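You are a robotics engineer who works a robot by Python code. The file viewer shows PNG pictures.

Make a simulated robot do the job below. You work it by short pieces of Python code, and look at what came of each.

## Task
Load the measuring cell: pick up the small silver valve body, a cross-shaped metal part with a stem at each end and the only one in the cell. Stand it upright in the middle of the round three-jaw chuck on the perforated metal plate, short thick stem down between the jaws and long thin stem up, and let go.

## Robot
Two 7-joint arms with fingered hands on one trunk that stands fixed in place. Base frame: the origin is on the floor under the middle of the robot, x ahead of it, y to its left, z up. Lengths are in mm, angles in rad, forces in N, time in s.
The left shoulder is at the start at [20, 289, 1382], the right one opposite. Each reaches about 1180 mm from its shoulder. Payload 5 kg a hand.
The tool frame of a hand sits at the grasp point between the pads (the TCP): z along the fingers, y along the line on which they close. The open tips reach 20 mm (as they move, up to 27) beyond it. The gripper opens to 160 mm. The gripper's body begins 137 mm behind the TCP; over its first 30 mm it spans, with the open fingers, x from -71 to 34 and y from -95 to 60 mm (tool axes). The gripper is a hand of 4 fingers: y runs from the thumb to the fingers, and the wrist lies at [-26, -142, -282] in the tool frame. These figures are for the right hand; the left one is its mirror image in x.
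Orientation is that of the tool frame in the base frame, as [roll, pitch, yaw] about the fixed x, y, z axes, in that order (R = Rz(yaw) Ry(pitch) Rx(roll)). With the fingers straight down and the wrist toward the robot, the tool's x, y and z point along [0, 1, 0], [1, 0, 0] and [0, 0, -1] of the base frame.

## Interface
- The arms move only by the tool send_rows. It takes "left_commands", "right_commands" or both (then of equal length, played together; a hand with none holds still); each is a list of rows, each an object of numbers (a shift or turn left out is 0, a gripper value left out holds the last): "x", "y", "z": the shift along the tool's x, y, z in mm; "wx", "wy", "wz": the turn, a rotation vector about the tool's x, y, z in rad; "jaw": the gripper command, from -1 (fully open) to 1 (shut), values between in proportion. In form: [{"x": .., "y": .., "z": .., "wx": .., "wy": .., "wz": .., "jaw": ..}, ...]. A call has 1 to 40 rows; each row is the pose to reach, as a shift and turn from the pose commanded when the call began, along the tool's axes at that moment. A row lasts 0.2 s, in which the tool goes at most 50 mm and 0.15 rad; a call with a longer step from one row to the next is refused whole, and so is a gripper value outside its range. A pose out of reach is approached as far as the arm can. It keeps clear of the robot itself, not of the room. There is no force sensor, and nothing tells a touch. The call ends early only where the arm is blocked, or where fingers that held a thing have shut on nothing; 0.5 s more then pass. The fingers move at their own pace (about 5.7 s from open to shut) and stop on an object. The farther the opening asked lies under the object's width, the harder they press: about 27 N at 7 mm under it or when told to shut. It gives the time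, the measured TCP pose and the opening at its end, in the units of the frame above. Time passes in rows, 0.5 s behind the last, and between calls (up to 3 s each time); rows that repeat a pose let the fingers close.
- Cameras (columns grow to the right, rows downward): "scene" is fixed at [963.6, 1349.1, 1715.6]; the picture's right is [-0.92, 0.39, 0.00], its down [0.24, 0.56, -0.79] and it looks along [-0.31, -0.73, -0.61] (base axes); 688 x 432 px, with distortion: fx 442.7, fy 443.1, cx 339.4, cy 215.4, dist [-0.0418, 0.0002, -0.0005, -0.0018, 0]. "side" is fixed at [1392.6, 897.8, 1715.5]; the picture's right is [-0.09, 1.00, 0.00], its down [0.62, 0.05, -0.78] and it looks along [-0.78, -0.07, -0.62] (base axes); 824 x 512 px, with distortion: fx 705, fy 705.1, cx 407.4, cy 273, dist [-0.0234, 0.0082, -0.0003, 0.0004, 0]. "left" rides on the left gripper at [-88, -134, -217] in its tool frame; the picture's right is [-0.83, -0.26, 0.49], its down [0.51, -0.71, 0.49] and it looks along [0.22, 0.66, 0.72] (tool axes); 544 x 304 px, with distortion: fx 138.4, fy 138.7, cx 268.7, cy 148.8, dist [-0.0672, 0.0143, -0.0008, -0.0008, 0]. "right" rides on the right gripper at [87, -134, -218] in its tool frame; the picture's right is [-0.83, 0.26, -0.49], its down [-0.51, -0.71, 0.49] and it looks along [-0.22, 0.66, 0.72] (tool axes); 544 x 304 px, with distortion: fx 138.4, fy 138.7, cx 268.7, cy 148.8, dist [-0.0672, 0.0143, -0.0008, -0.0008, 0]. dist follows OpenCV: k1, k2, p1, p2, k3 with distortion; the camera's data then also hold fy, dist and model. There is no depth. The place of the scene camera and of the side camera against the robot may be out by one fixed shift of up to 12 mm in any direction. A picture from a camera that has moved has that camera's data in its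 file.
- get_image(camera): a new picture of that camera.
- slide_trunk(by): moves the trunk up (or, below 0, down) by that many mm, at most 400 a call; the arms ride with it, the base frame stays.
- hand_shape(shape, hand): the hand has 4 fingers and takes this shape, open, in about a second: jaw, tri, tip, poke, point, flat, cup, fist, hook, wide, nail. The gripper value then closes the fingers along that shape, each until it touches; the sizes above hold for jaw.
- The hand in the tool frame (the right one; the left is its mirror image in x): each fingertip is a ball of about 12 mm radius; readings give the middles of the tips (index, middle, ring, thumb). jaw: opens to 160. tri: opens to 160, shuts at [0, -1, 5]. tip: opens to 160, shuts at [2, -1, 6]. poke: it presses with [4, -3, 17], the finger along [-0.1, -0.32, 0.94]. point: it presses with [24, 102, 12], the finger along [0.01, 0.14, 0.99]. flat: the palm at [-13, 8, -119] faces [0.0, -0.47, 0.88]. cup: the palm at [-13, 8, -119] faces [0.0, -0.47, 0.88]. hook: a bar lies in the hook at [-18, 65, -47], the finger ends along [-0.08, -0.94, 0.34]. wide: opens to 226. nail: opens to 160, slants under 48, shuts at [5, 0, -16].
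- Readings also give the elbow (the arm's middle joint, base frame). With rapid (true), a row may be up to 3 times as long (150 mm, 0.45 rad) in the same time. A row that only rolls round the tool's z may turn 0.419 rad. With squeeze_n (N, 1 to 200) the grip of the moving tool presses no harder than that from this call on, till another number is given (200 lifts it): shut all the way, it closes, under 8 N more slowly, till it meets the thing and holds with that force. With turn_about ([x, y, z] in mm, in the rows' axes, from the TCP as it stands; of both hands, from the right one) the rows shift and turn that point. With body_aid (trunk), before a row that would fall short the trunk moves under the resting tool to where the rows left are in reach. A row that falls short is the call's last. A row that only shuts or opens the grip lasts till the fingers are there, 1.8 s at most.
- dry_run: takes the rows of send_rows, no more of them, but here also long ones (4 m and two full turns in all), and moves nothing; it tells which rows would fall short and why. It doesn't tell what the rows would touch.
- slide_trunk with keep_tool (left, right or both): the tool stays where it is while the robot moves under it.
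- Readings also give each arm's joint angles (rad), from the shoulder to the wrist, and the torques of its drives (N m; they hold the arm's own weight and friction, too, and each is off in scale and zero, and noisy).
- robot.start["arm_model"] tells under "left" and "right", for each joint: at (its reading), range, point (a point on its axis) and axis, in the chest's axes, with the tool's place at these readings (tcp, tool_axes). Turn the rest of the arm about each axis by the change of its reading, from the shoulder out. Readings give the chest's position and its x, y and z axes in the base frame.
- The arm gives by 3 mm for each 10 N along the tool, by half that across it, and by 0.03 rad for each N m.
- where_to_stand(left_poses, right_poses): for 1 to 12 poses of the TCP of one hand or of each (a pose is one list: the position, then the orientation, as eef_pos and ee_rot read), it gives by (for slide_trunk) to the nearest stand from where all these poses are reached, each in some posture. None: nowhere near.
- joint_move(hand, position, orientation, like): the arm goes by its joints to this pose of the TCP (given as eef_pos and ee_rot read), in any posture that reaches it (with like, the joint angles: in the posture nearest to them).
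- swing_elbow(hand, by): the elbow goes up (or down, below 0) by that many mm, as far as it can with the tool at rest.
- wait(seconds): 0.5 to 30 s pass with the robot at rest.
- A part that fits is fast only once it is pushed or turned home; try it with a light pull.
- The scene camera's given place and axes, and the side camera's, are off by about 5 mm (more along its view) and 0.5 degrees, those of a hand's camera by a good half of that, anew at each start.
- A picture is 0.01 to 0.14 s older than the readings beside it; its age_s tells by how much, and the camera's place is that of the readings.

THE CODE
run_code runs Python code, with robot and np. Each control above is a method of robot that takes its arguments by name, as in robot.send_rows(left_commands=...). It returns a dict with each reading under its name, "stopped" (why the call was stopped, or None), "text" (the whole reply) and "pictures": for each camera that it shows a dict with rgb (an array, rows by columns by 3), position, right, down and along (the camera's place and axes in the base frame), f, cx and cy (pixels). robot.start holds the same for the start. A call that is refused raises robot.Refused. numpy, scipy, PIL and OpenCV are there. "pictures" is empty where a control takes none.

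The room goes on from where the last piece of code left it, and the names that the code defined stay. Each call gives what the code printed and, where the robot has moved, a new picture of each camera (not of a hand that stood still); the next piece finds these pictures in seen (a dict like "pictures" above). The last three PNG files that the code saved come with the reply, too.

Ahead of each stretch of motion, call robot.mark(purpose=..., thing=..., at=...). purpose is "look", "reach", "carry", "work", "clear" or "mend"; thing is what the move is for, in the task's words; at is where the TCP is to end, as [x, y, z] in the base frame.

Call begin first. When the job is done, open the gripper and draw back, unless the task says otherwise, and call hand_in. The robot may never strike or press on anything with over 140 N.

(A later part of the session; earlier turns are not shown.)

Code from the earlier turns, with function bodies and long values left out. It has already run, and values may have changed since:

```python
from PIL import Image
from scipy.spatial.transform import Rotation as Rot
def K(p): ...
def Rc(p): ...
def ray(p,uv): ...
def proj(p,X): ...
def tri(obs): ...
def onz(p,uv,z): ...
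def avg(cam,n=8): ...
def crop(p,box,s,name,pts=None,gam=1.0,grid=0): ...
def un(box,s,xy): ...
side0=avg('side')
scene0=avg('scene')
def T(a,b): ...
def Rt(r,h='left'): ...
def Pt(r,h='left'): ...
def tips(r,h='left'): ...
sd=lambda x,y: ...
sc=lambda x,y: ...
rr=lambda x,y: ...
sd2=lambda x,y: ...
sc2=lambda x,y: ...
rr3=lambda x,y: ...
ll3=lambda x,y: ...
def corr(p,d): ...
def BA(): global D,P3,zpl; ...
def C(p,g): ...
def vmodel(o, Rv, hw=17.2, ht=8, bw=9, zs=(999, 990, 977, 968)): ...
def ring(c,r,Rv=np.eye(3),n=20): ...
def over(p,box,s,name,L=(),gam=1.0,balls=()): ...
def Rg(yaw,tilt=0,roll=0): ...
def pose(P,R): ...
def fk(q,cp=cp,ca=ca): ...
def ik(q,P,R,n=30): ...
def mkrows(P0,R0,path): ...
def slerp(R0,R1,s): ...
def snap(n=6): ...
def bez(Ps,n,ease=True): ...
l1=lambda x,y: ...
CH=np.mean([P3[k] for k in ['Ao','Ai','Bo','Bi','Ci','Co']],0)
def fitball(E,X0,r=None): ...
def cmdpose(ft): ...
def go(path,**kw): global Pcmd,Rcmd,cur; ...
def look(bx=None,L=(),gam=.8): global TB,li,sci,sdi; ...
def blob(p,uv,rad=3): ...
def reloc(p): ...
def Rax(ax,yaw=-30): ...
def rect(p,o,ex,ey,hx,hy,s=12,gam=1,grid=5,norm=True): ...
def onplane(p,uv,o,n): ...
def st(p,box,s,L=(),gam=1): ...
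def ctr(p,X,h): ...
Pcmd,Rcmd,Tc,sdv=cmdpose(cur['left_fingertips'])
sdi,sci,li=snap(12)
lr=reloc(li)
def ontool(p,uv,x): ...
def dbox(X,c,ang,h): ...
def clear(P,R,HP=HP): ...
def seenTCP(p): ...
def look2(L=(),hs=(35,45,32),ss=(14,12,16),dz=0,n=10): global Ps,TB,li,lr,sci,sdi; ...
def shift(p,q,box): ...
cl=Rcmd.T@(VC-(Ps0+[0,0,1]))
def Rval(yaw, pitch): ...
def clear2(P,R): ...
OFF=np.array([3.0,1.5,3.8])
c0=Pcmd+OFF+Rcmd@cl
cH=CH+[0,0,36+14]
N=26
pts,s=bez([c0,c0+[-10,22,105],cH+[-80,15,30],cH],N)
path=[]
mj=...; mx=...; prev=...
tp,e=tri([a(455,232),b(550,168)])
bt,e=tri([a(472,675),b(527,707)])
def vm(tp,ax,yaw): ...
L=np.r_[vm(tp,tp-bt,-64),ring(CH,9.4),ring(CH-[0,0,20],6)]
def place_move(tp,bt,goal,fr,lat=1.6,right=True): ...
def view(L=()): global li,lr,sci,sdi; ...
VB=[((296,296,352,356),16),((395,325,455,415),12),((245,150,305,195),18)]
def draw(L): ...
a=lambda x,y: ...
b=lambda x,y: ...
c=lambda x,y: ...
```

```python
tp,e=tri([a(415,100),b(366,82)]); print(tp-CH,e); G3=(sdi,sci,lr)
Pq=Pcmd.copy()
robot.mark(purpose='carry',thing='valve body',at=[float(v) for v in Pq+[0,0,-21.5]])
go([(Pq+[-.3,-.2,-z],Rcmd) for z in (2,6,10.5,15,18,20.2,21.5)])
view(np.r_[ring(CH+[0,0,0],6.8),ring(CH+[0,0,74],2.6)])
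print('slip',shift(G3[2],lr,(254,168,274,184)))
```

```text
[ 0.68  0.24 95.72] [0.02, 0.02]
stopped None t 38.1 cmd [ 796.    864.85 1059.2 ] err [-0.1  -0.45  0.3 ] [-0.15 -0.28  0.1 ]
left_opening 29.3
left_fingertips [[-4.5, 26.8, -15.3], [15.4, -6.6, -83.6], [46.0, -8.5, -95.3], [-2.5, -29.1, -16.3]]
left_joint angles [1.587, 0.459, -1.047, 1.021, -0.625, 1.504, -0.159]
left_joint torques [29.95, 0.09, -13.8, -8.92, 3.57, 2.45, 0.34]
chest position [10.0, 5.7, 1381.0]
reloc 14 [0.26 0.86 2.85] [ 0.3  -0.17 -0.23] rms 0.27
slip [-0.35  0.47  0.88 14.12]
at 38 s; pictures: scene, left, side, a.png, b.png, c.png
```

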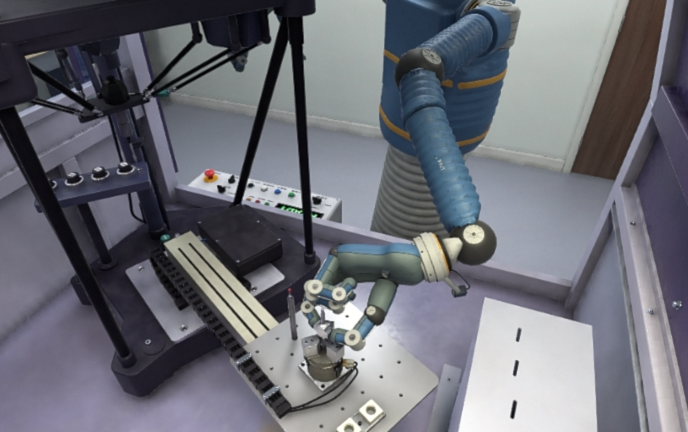

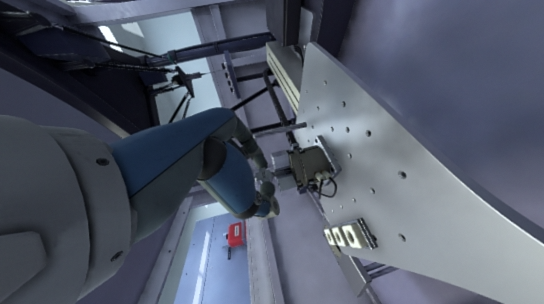

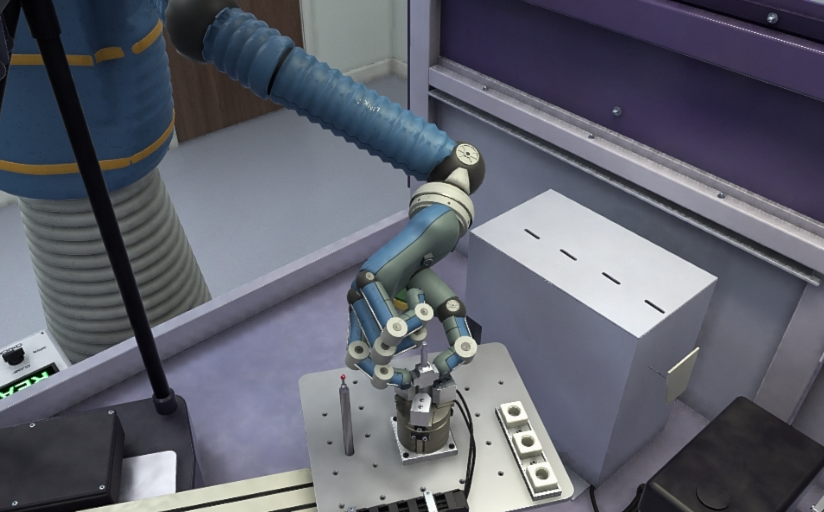

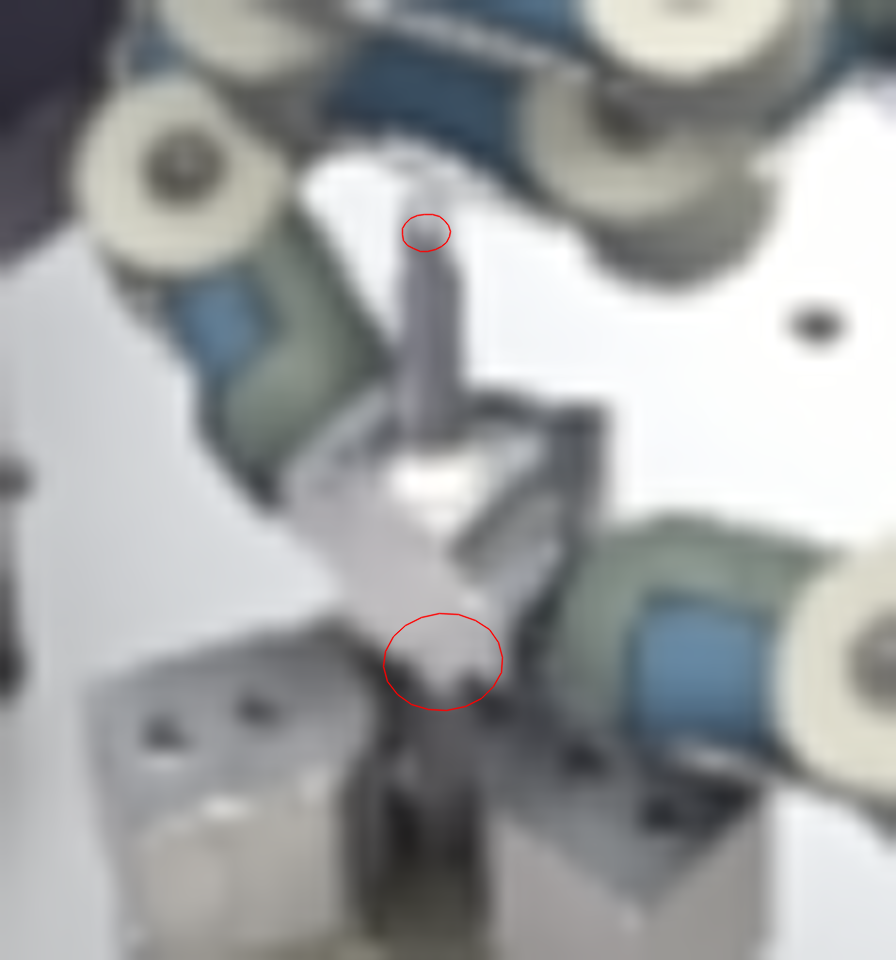

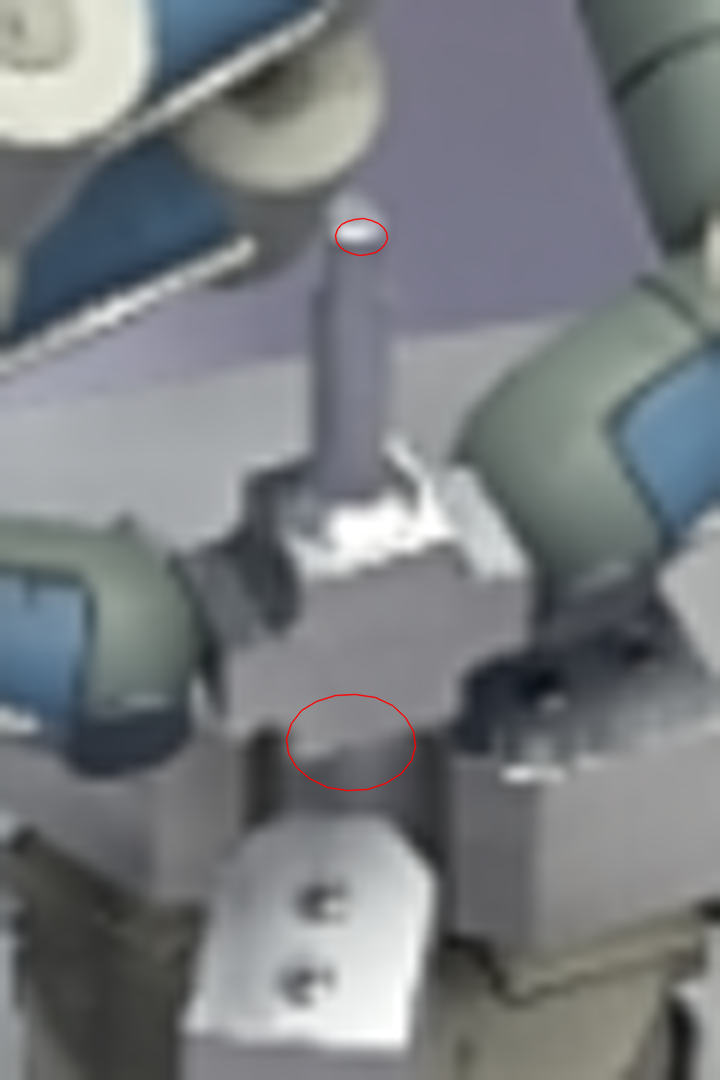

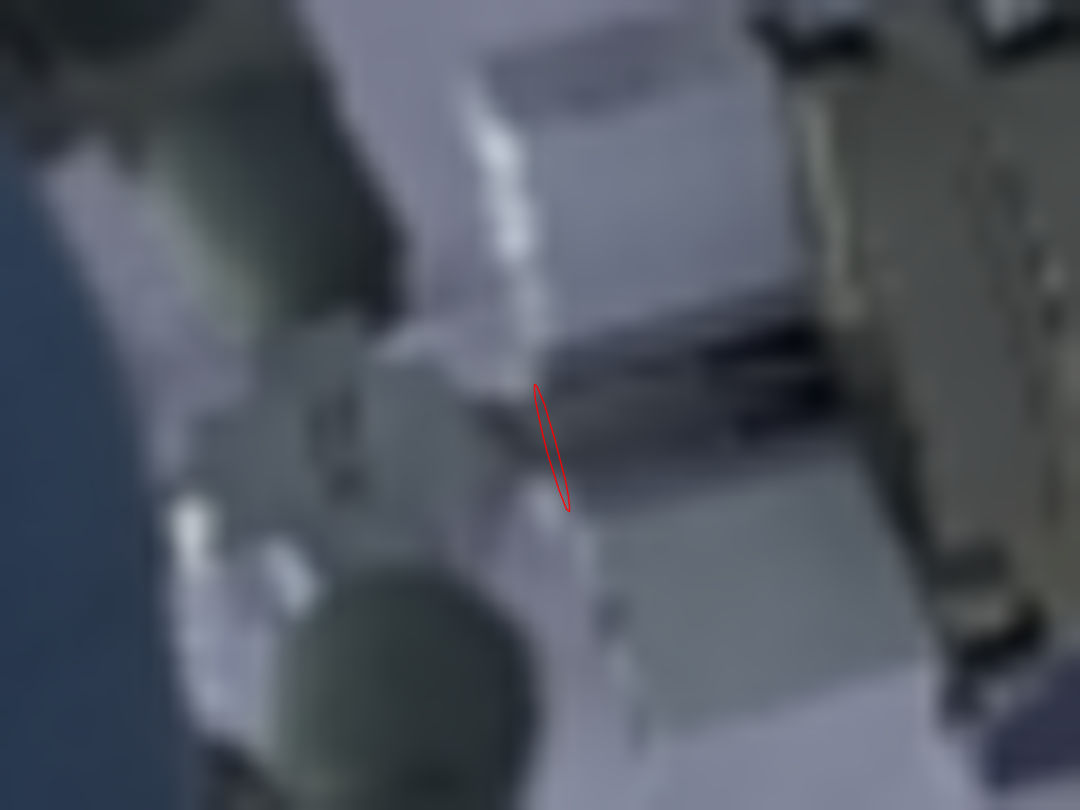

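```python
tp,e=tri([a(424,212),b(357,217)]); print(tp-CH,e)
robot.mark(purpose='clear',thing='valve body',at=[float(v) for v in Pcmd])
go([(Pcmd,Rcmd,0.46)])
view(np.r_[ring(CH+[0,0,0],6.8),ring(CH+[0,0,77],2.6)])
```

```text
[-0.04 -0.46 76.68] [0.06, 0.06]
stopped None t 39.5 cmd [ 796.    864.85 1059.2 ] err [ 1.1  -1.15  0.3 ] [-0.19 -0.17  0.21]
left_opening 40.8
left_fingertips [[-3.9, 34.4, -14.7], [15.4, -6.2, -74.8], [45.1, -11.2, -86.6], [-3.0, -36.3, -16.9]]
left_joint angles [1.587, 0.459, -1.045, 1.023, -0.625, 1.504, -0.161]
left_joint torques [32.1, -0.15, -14.94, -9.24, 4.09, 2.85, 0.23]
chest position [10.5, 6.1, 1381.0]
reloc 13 [0.09 1.35 0.72] [ 0.18 -0.16 -0.18] rms 0.29
at 40 s; pictures: scene, left, side, a.png, b.png, c.png
```

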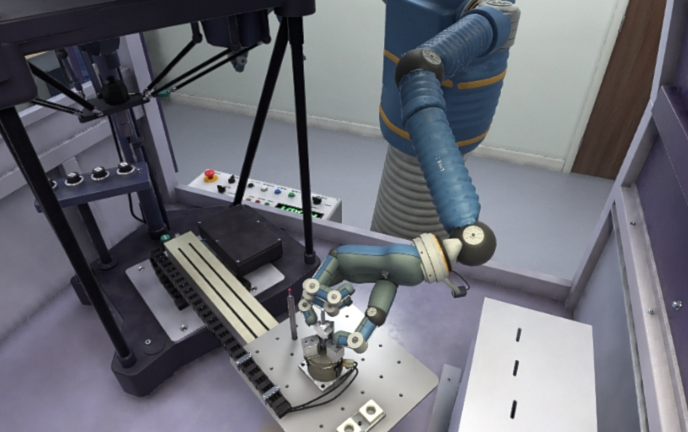

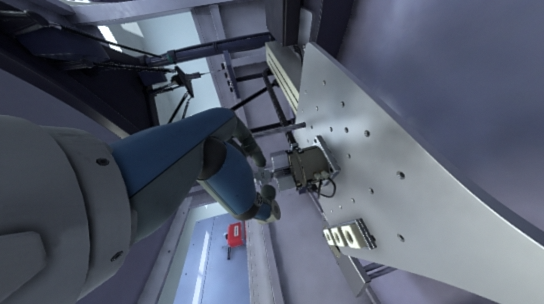

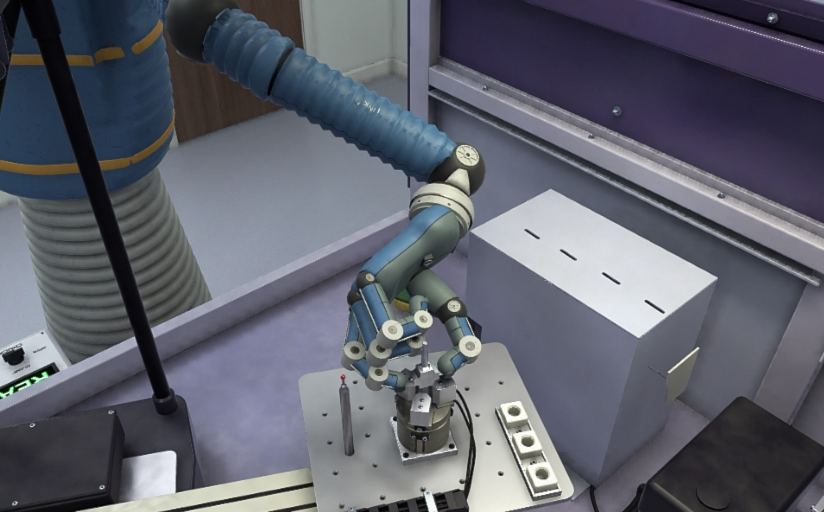

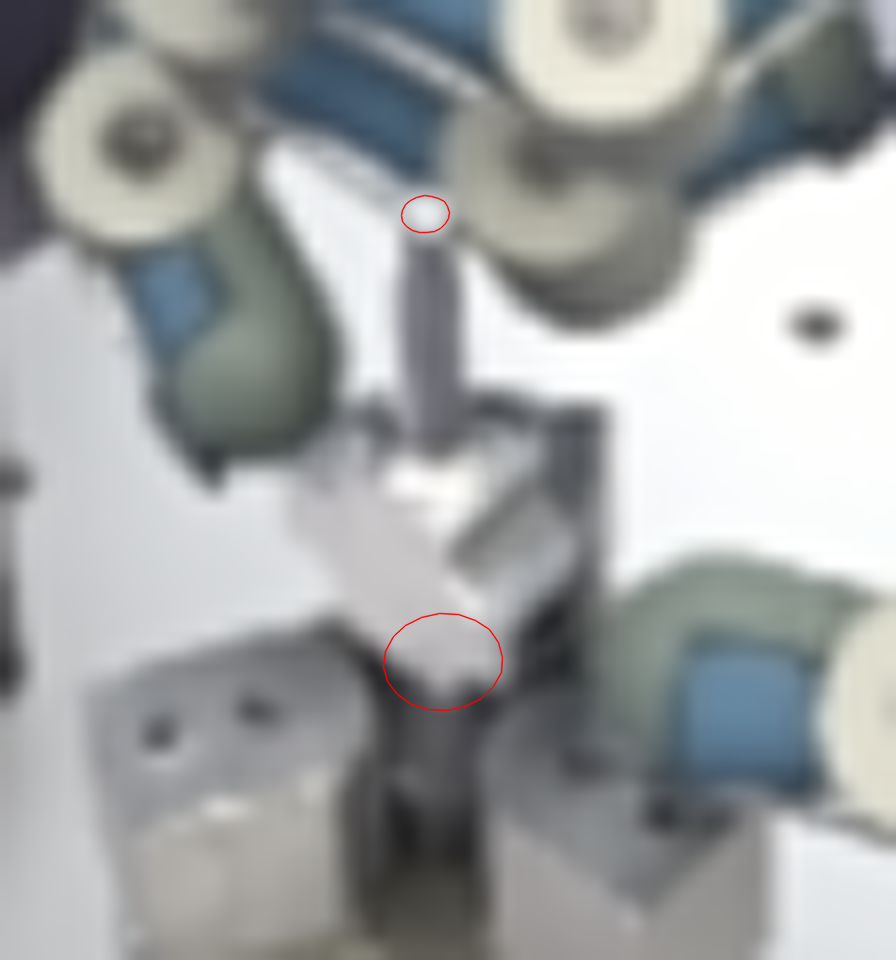

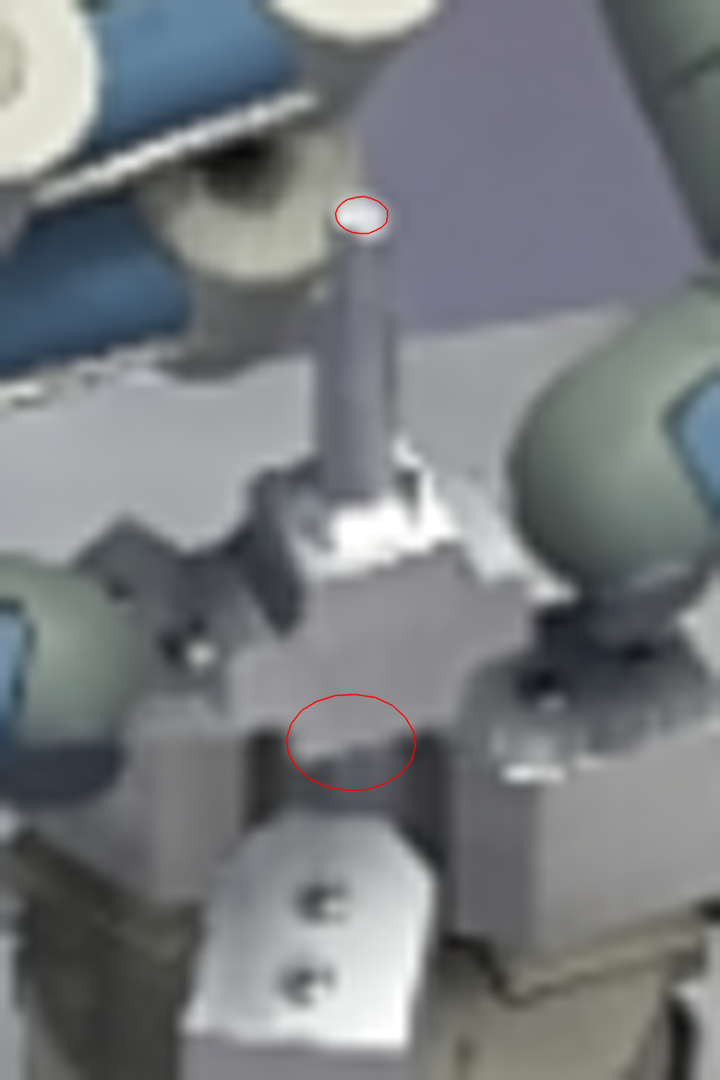

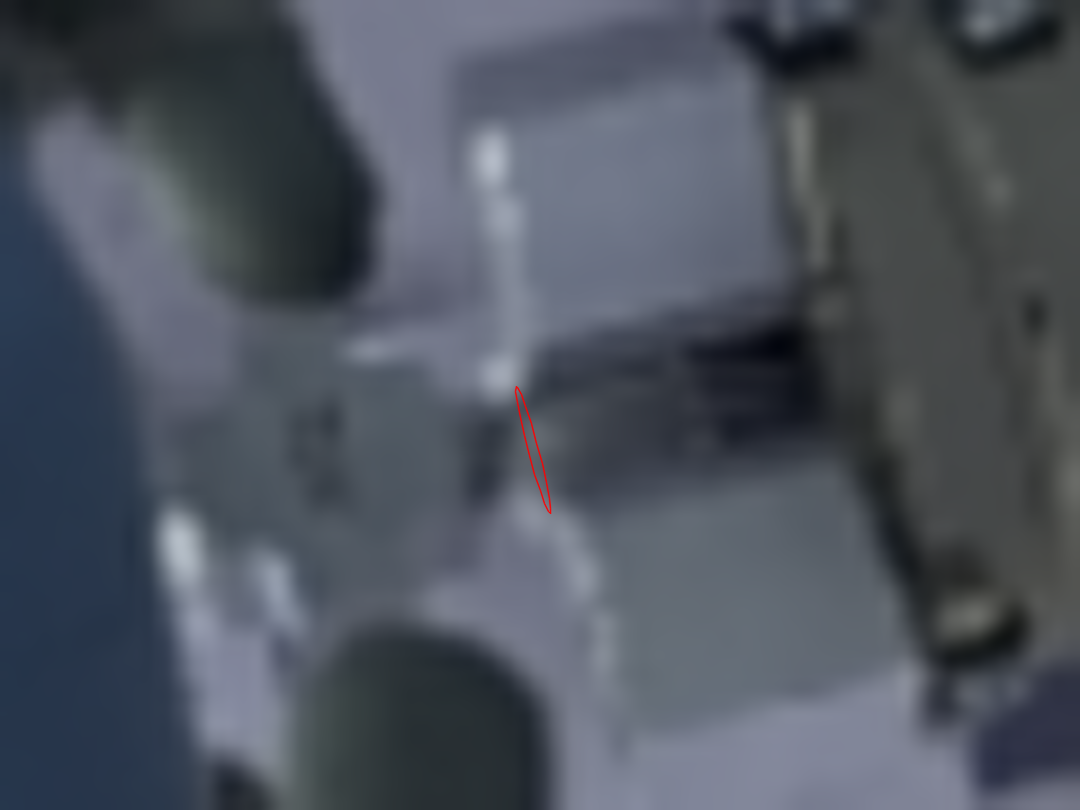

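```python
Pq=Pcmd.copy(); Pe=np.array([650,770,1220.])
pts,s=bez([Pq,Pq+[-22,-9,70],Pq+[-60,-32,145],Pe],16)
path=[(p,Rcmd,-1.0 if p[2]-Pq[2]>80 else None) for p in pts]
print([clear(p+[3,1,2],Rcmd) for p in pts[:6]])
robot.mark(purpose='clear',thing='valve body',at=[float(v) for v in Pe])
go(path)
```

```text
[{'probe': (17.8, 1), 'box': (32.4, 9), 'jaw': (9.2, 3)}, {'probe': (19.7, 1), 'box': (33.5, 9), 'jaw': (18.4, 3)}, {'probe': (23.8, 1), 'box': (38.2, 9), 'jaw': (34.1, 3)}, {'probe': (33.9, 1), 'box': (47.3, 9), 'jaw': (53.5, 0)}, {'probe': (49.0, 1), 'box': (59.3, 9), 'jaw': (71.9, 0)}, {'probe': (66.5, 1), 'box': (73.8, 9), 'jaw': (90.3, 0)}]
stopped None t 43.2 cmd [ 650.  770. 1220.] err [ 1.6 -0.3  0.2] [-0.07  0.16  0.09]
left_opening 153.0
left_fingertips [[-1.0, 91.2, 3.6], [15.4, -6.2, -74.8], [45.1, -11.2, -86.6], [0.5, -93.4, 2.6]]
left_joint angles [2.049, 0.244, -1.18, 1.761, -0.946, 1.77, -0.391]
left_joint torques [27.18, -9.88, -19.0, -10.11, 3.37, 3.86, 0.28]
chest position [9.7, 5.2, 1380.9]
at 43 s; pictures: scene, left, side
```

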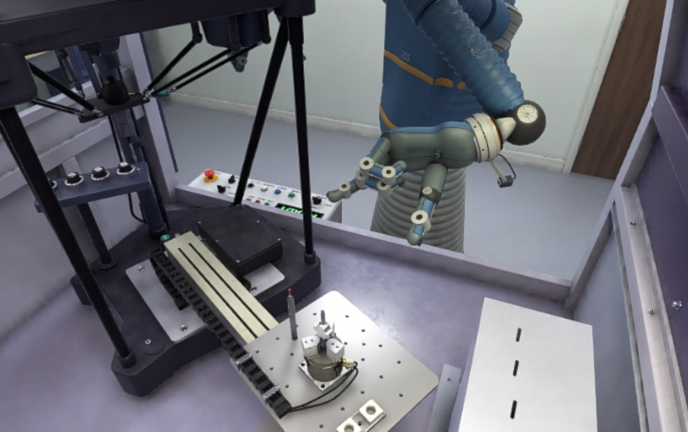

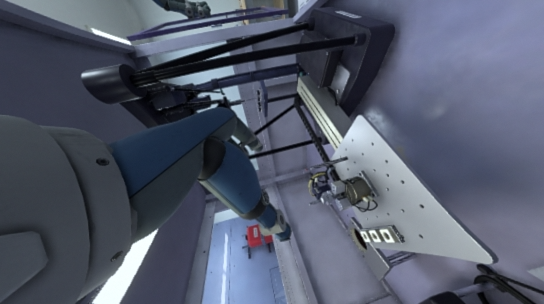

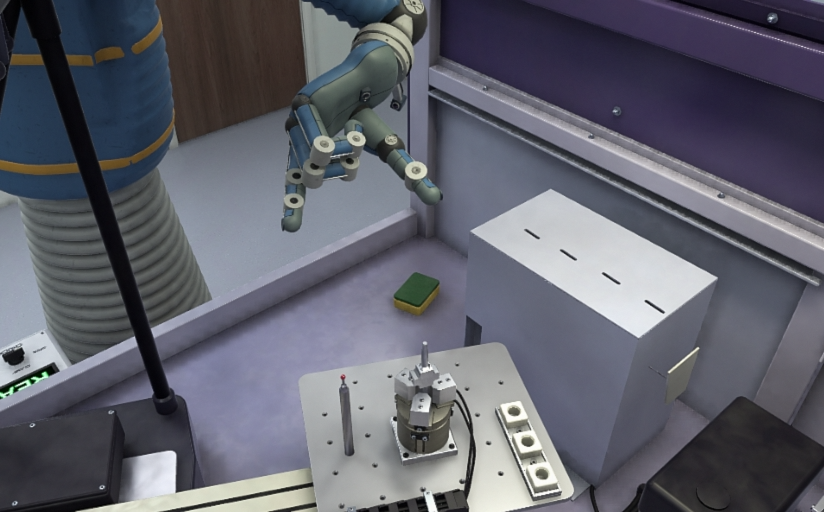

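```python
sdi,sci,li=snap(10)
L=vm(CH+[0,0,76.7],np.array([0,0,1.]),-64)
over(sci,*VB[0],'a.png',L=L,gam=1.2); over(sdi,*VB[1],'b.png',L=L)
d1=np.abs(sdi['rgb']-side0['rgb']).mean(2); d2=np.abs(sci['rgb']-scene0['rgb']).mean(2)
Image.fromarray(np.clip(np.hstack([d1,np.pad(d2,((0,80),(0,0)))])*4,0,255).astype(np.uint8)).save('c.png')
```

```text
at 47 s; pictures: a.png, b.png, c.png
```

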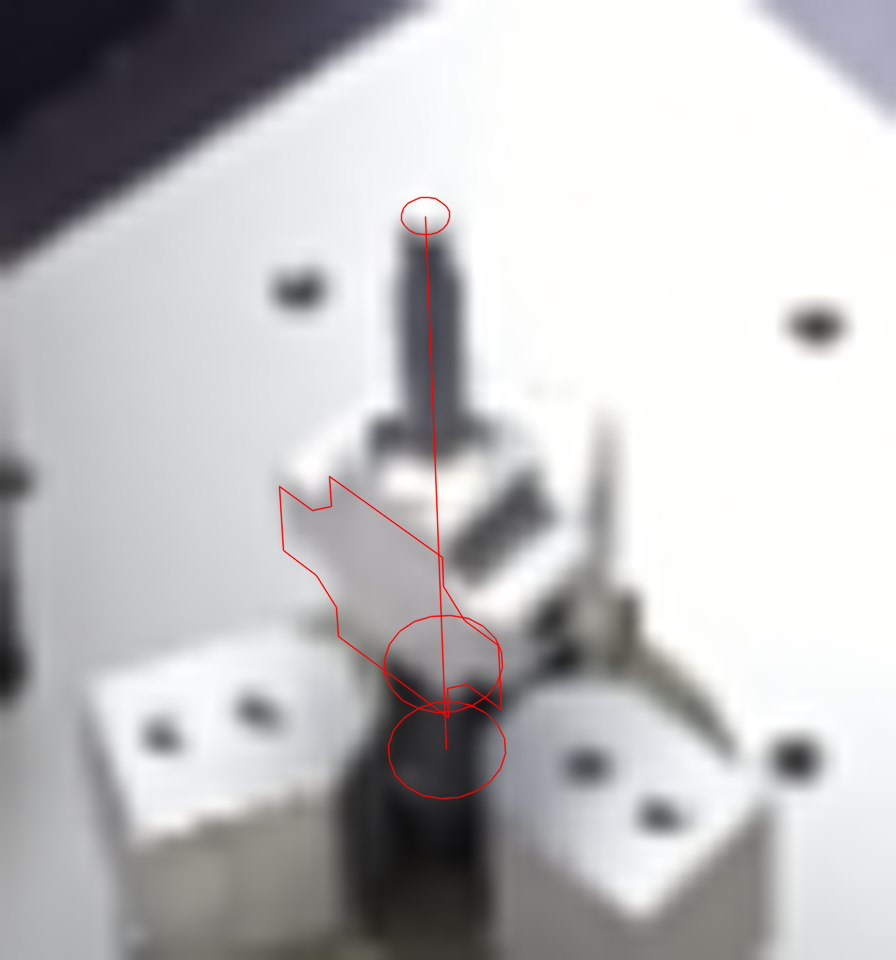

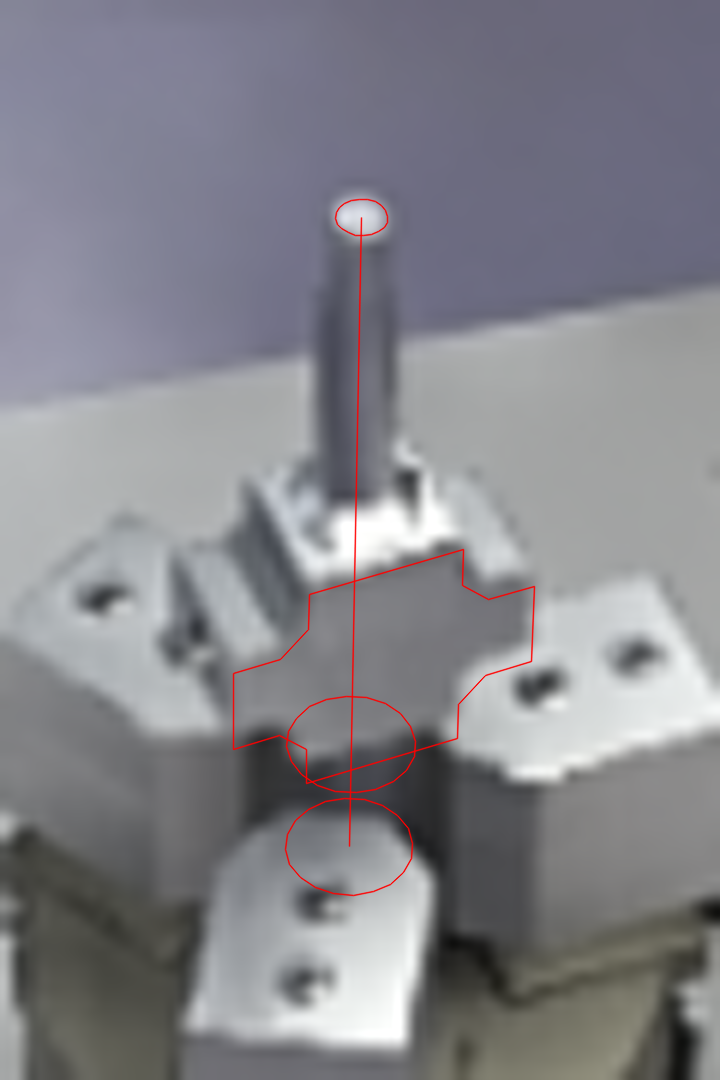

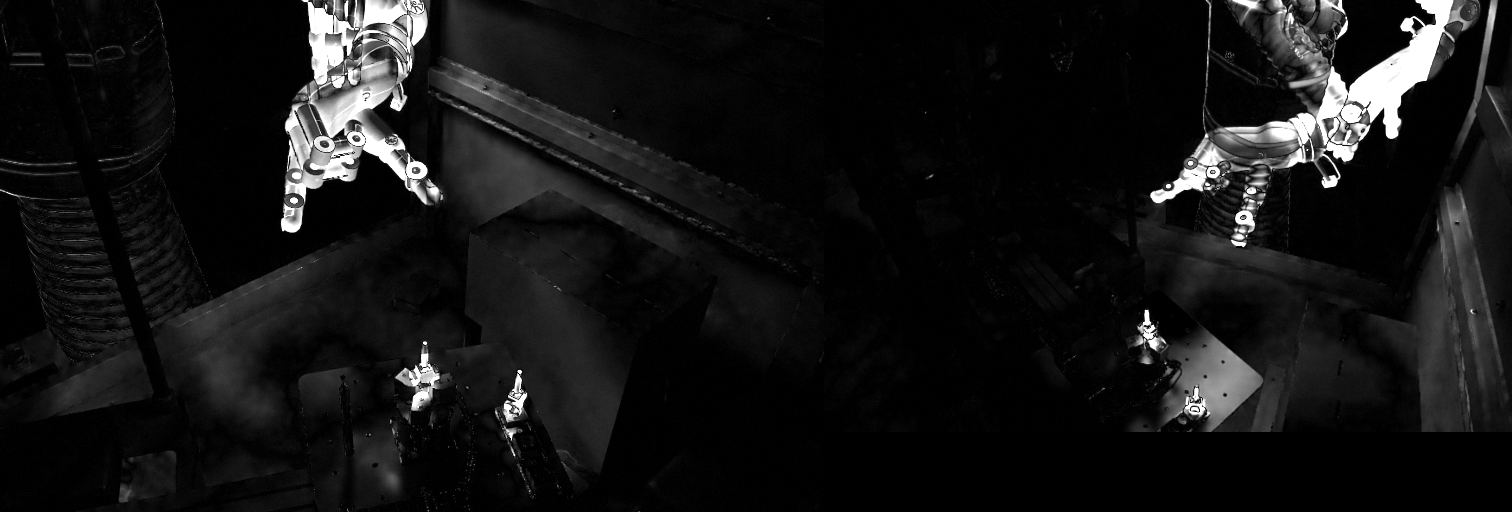

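Request:
hand_in()

```text
Handed in.
```

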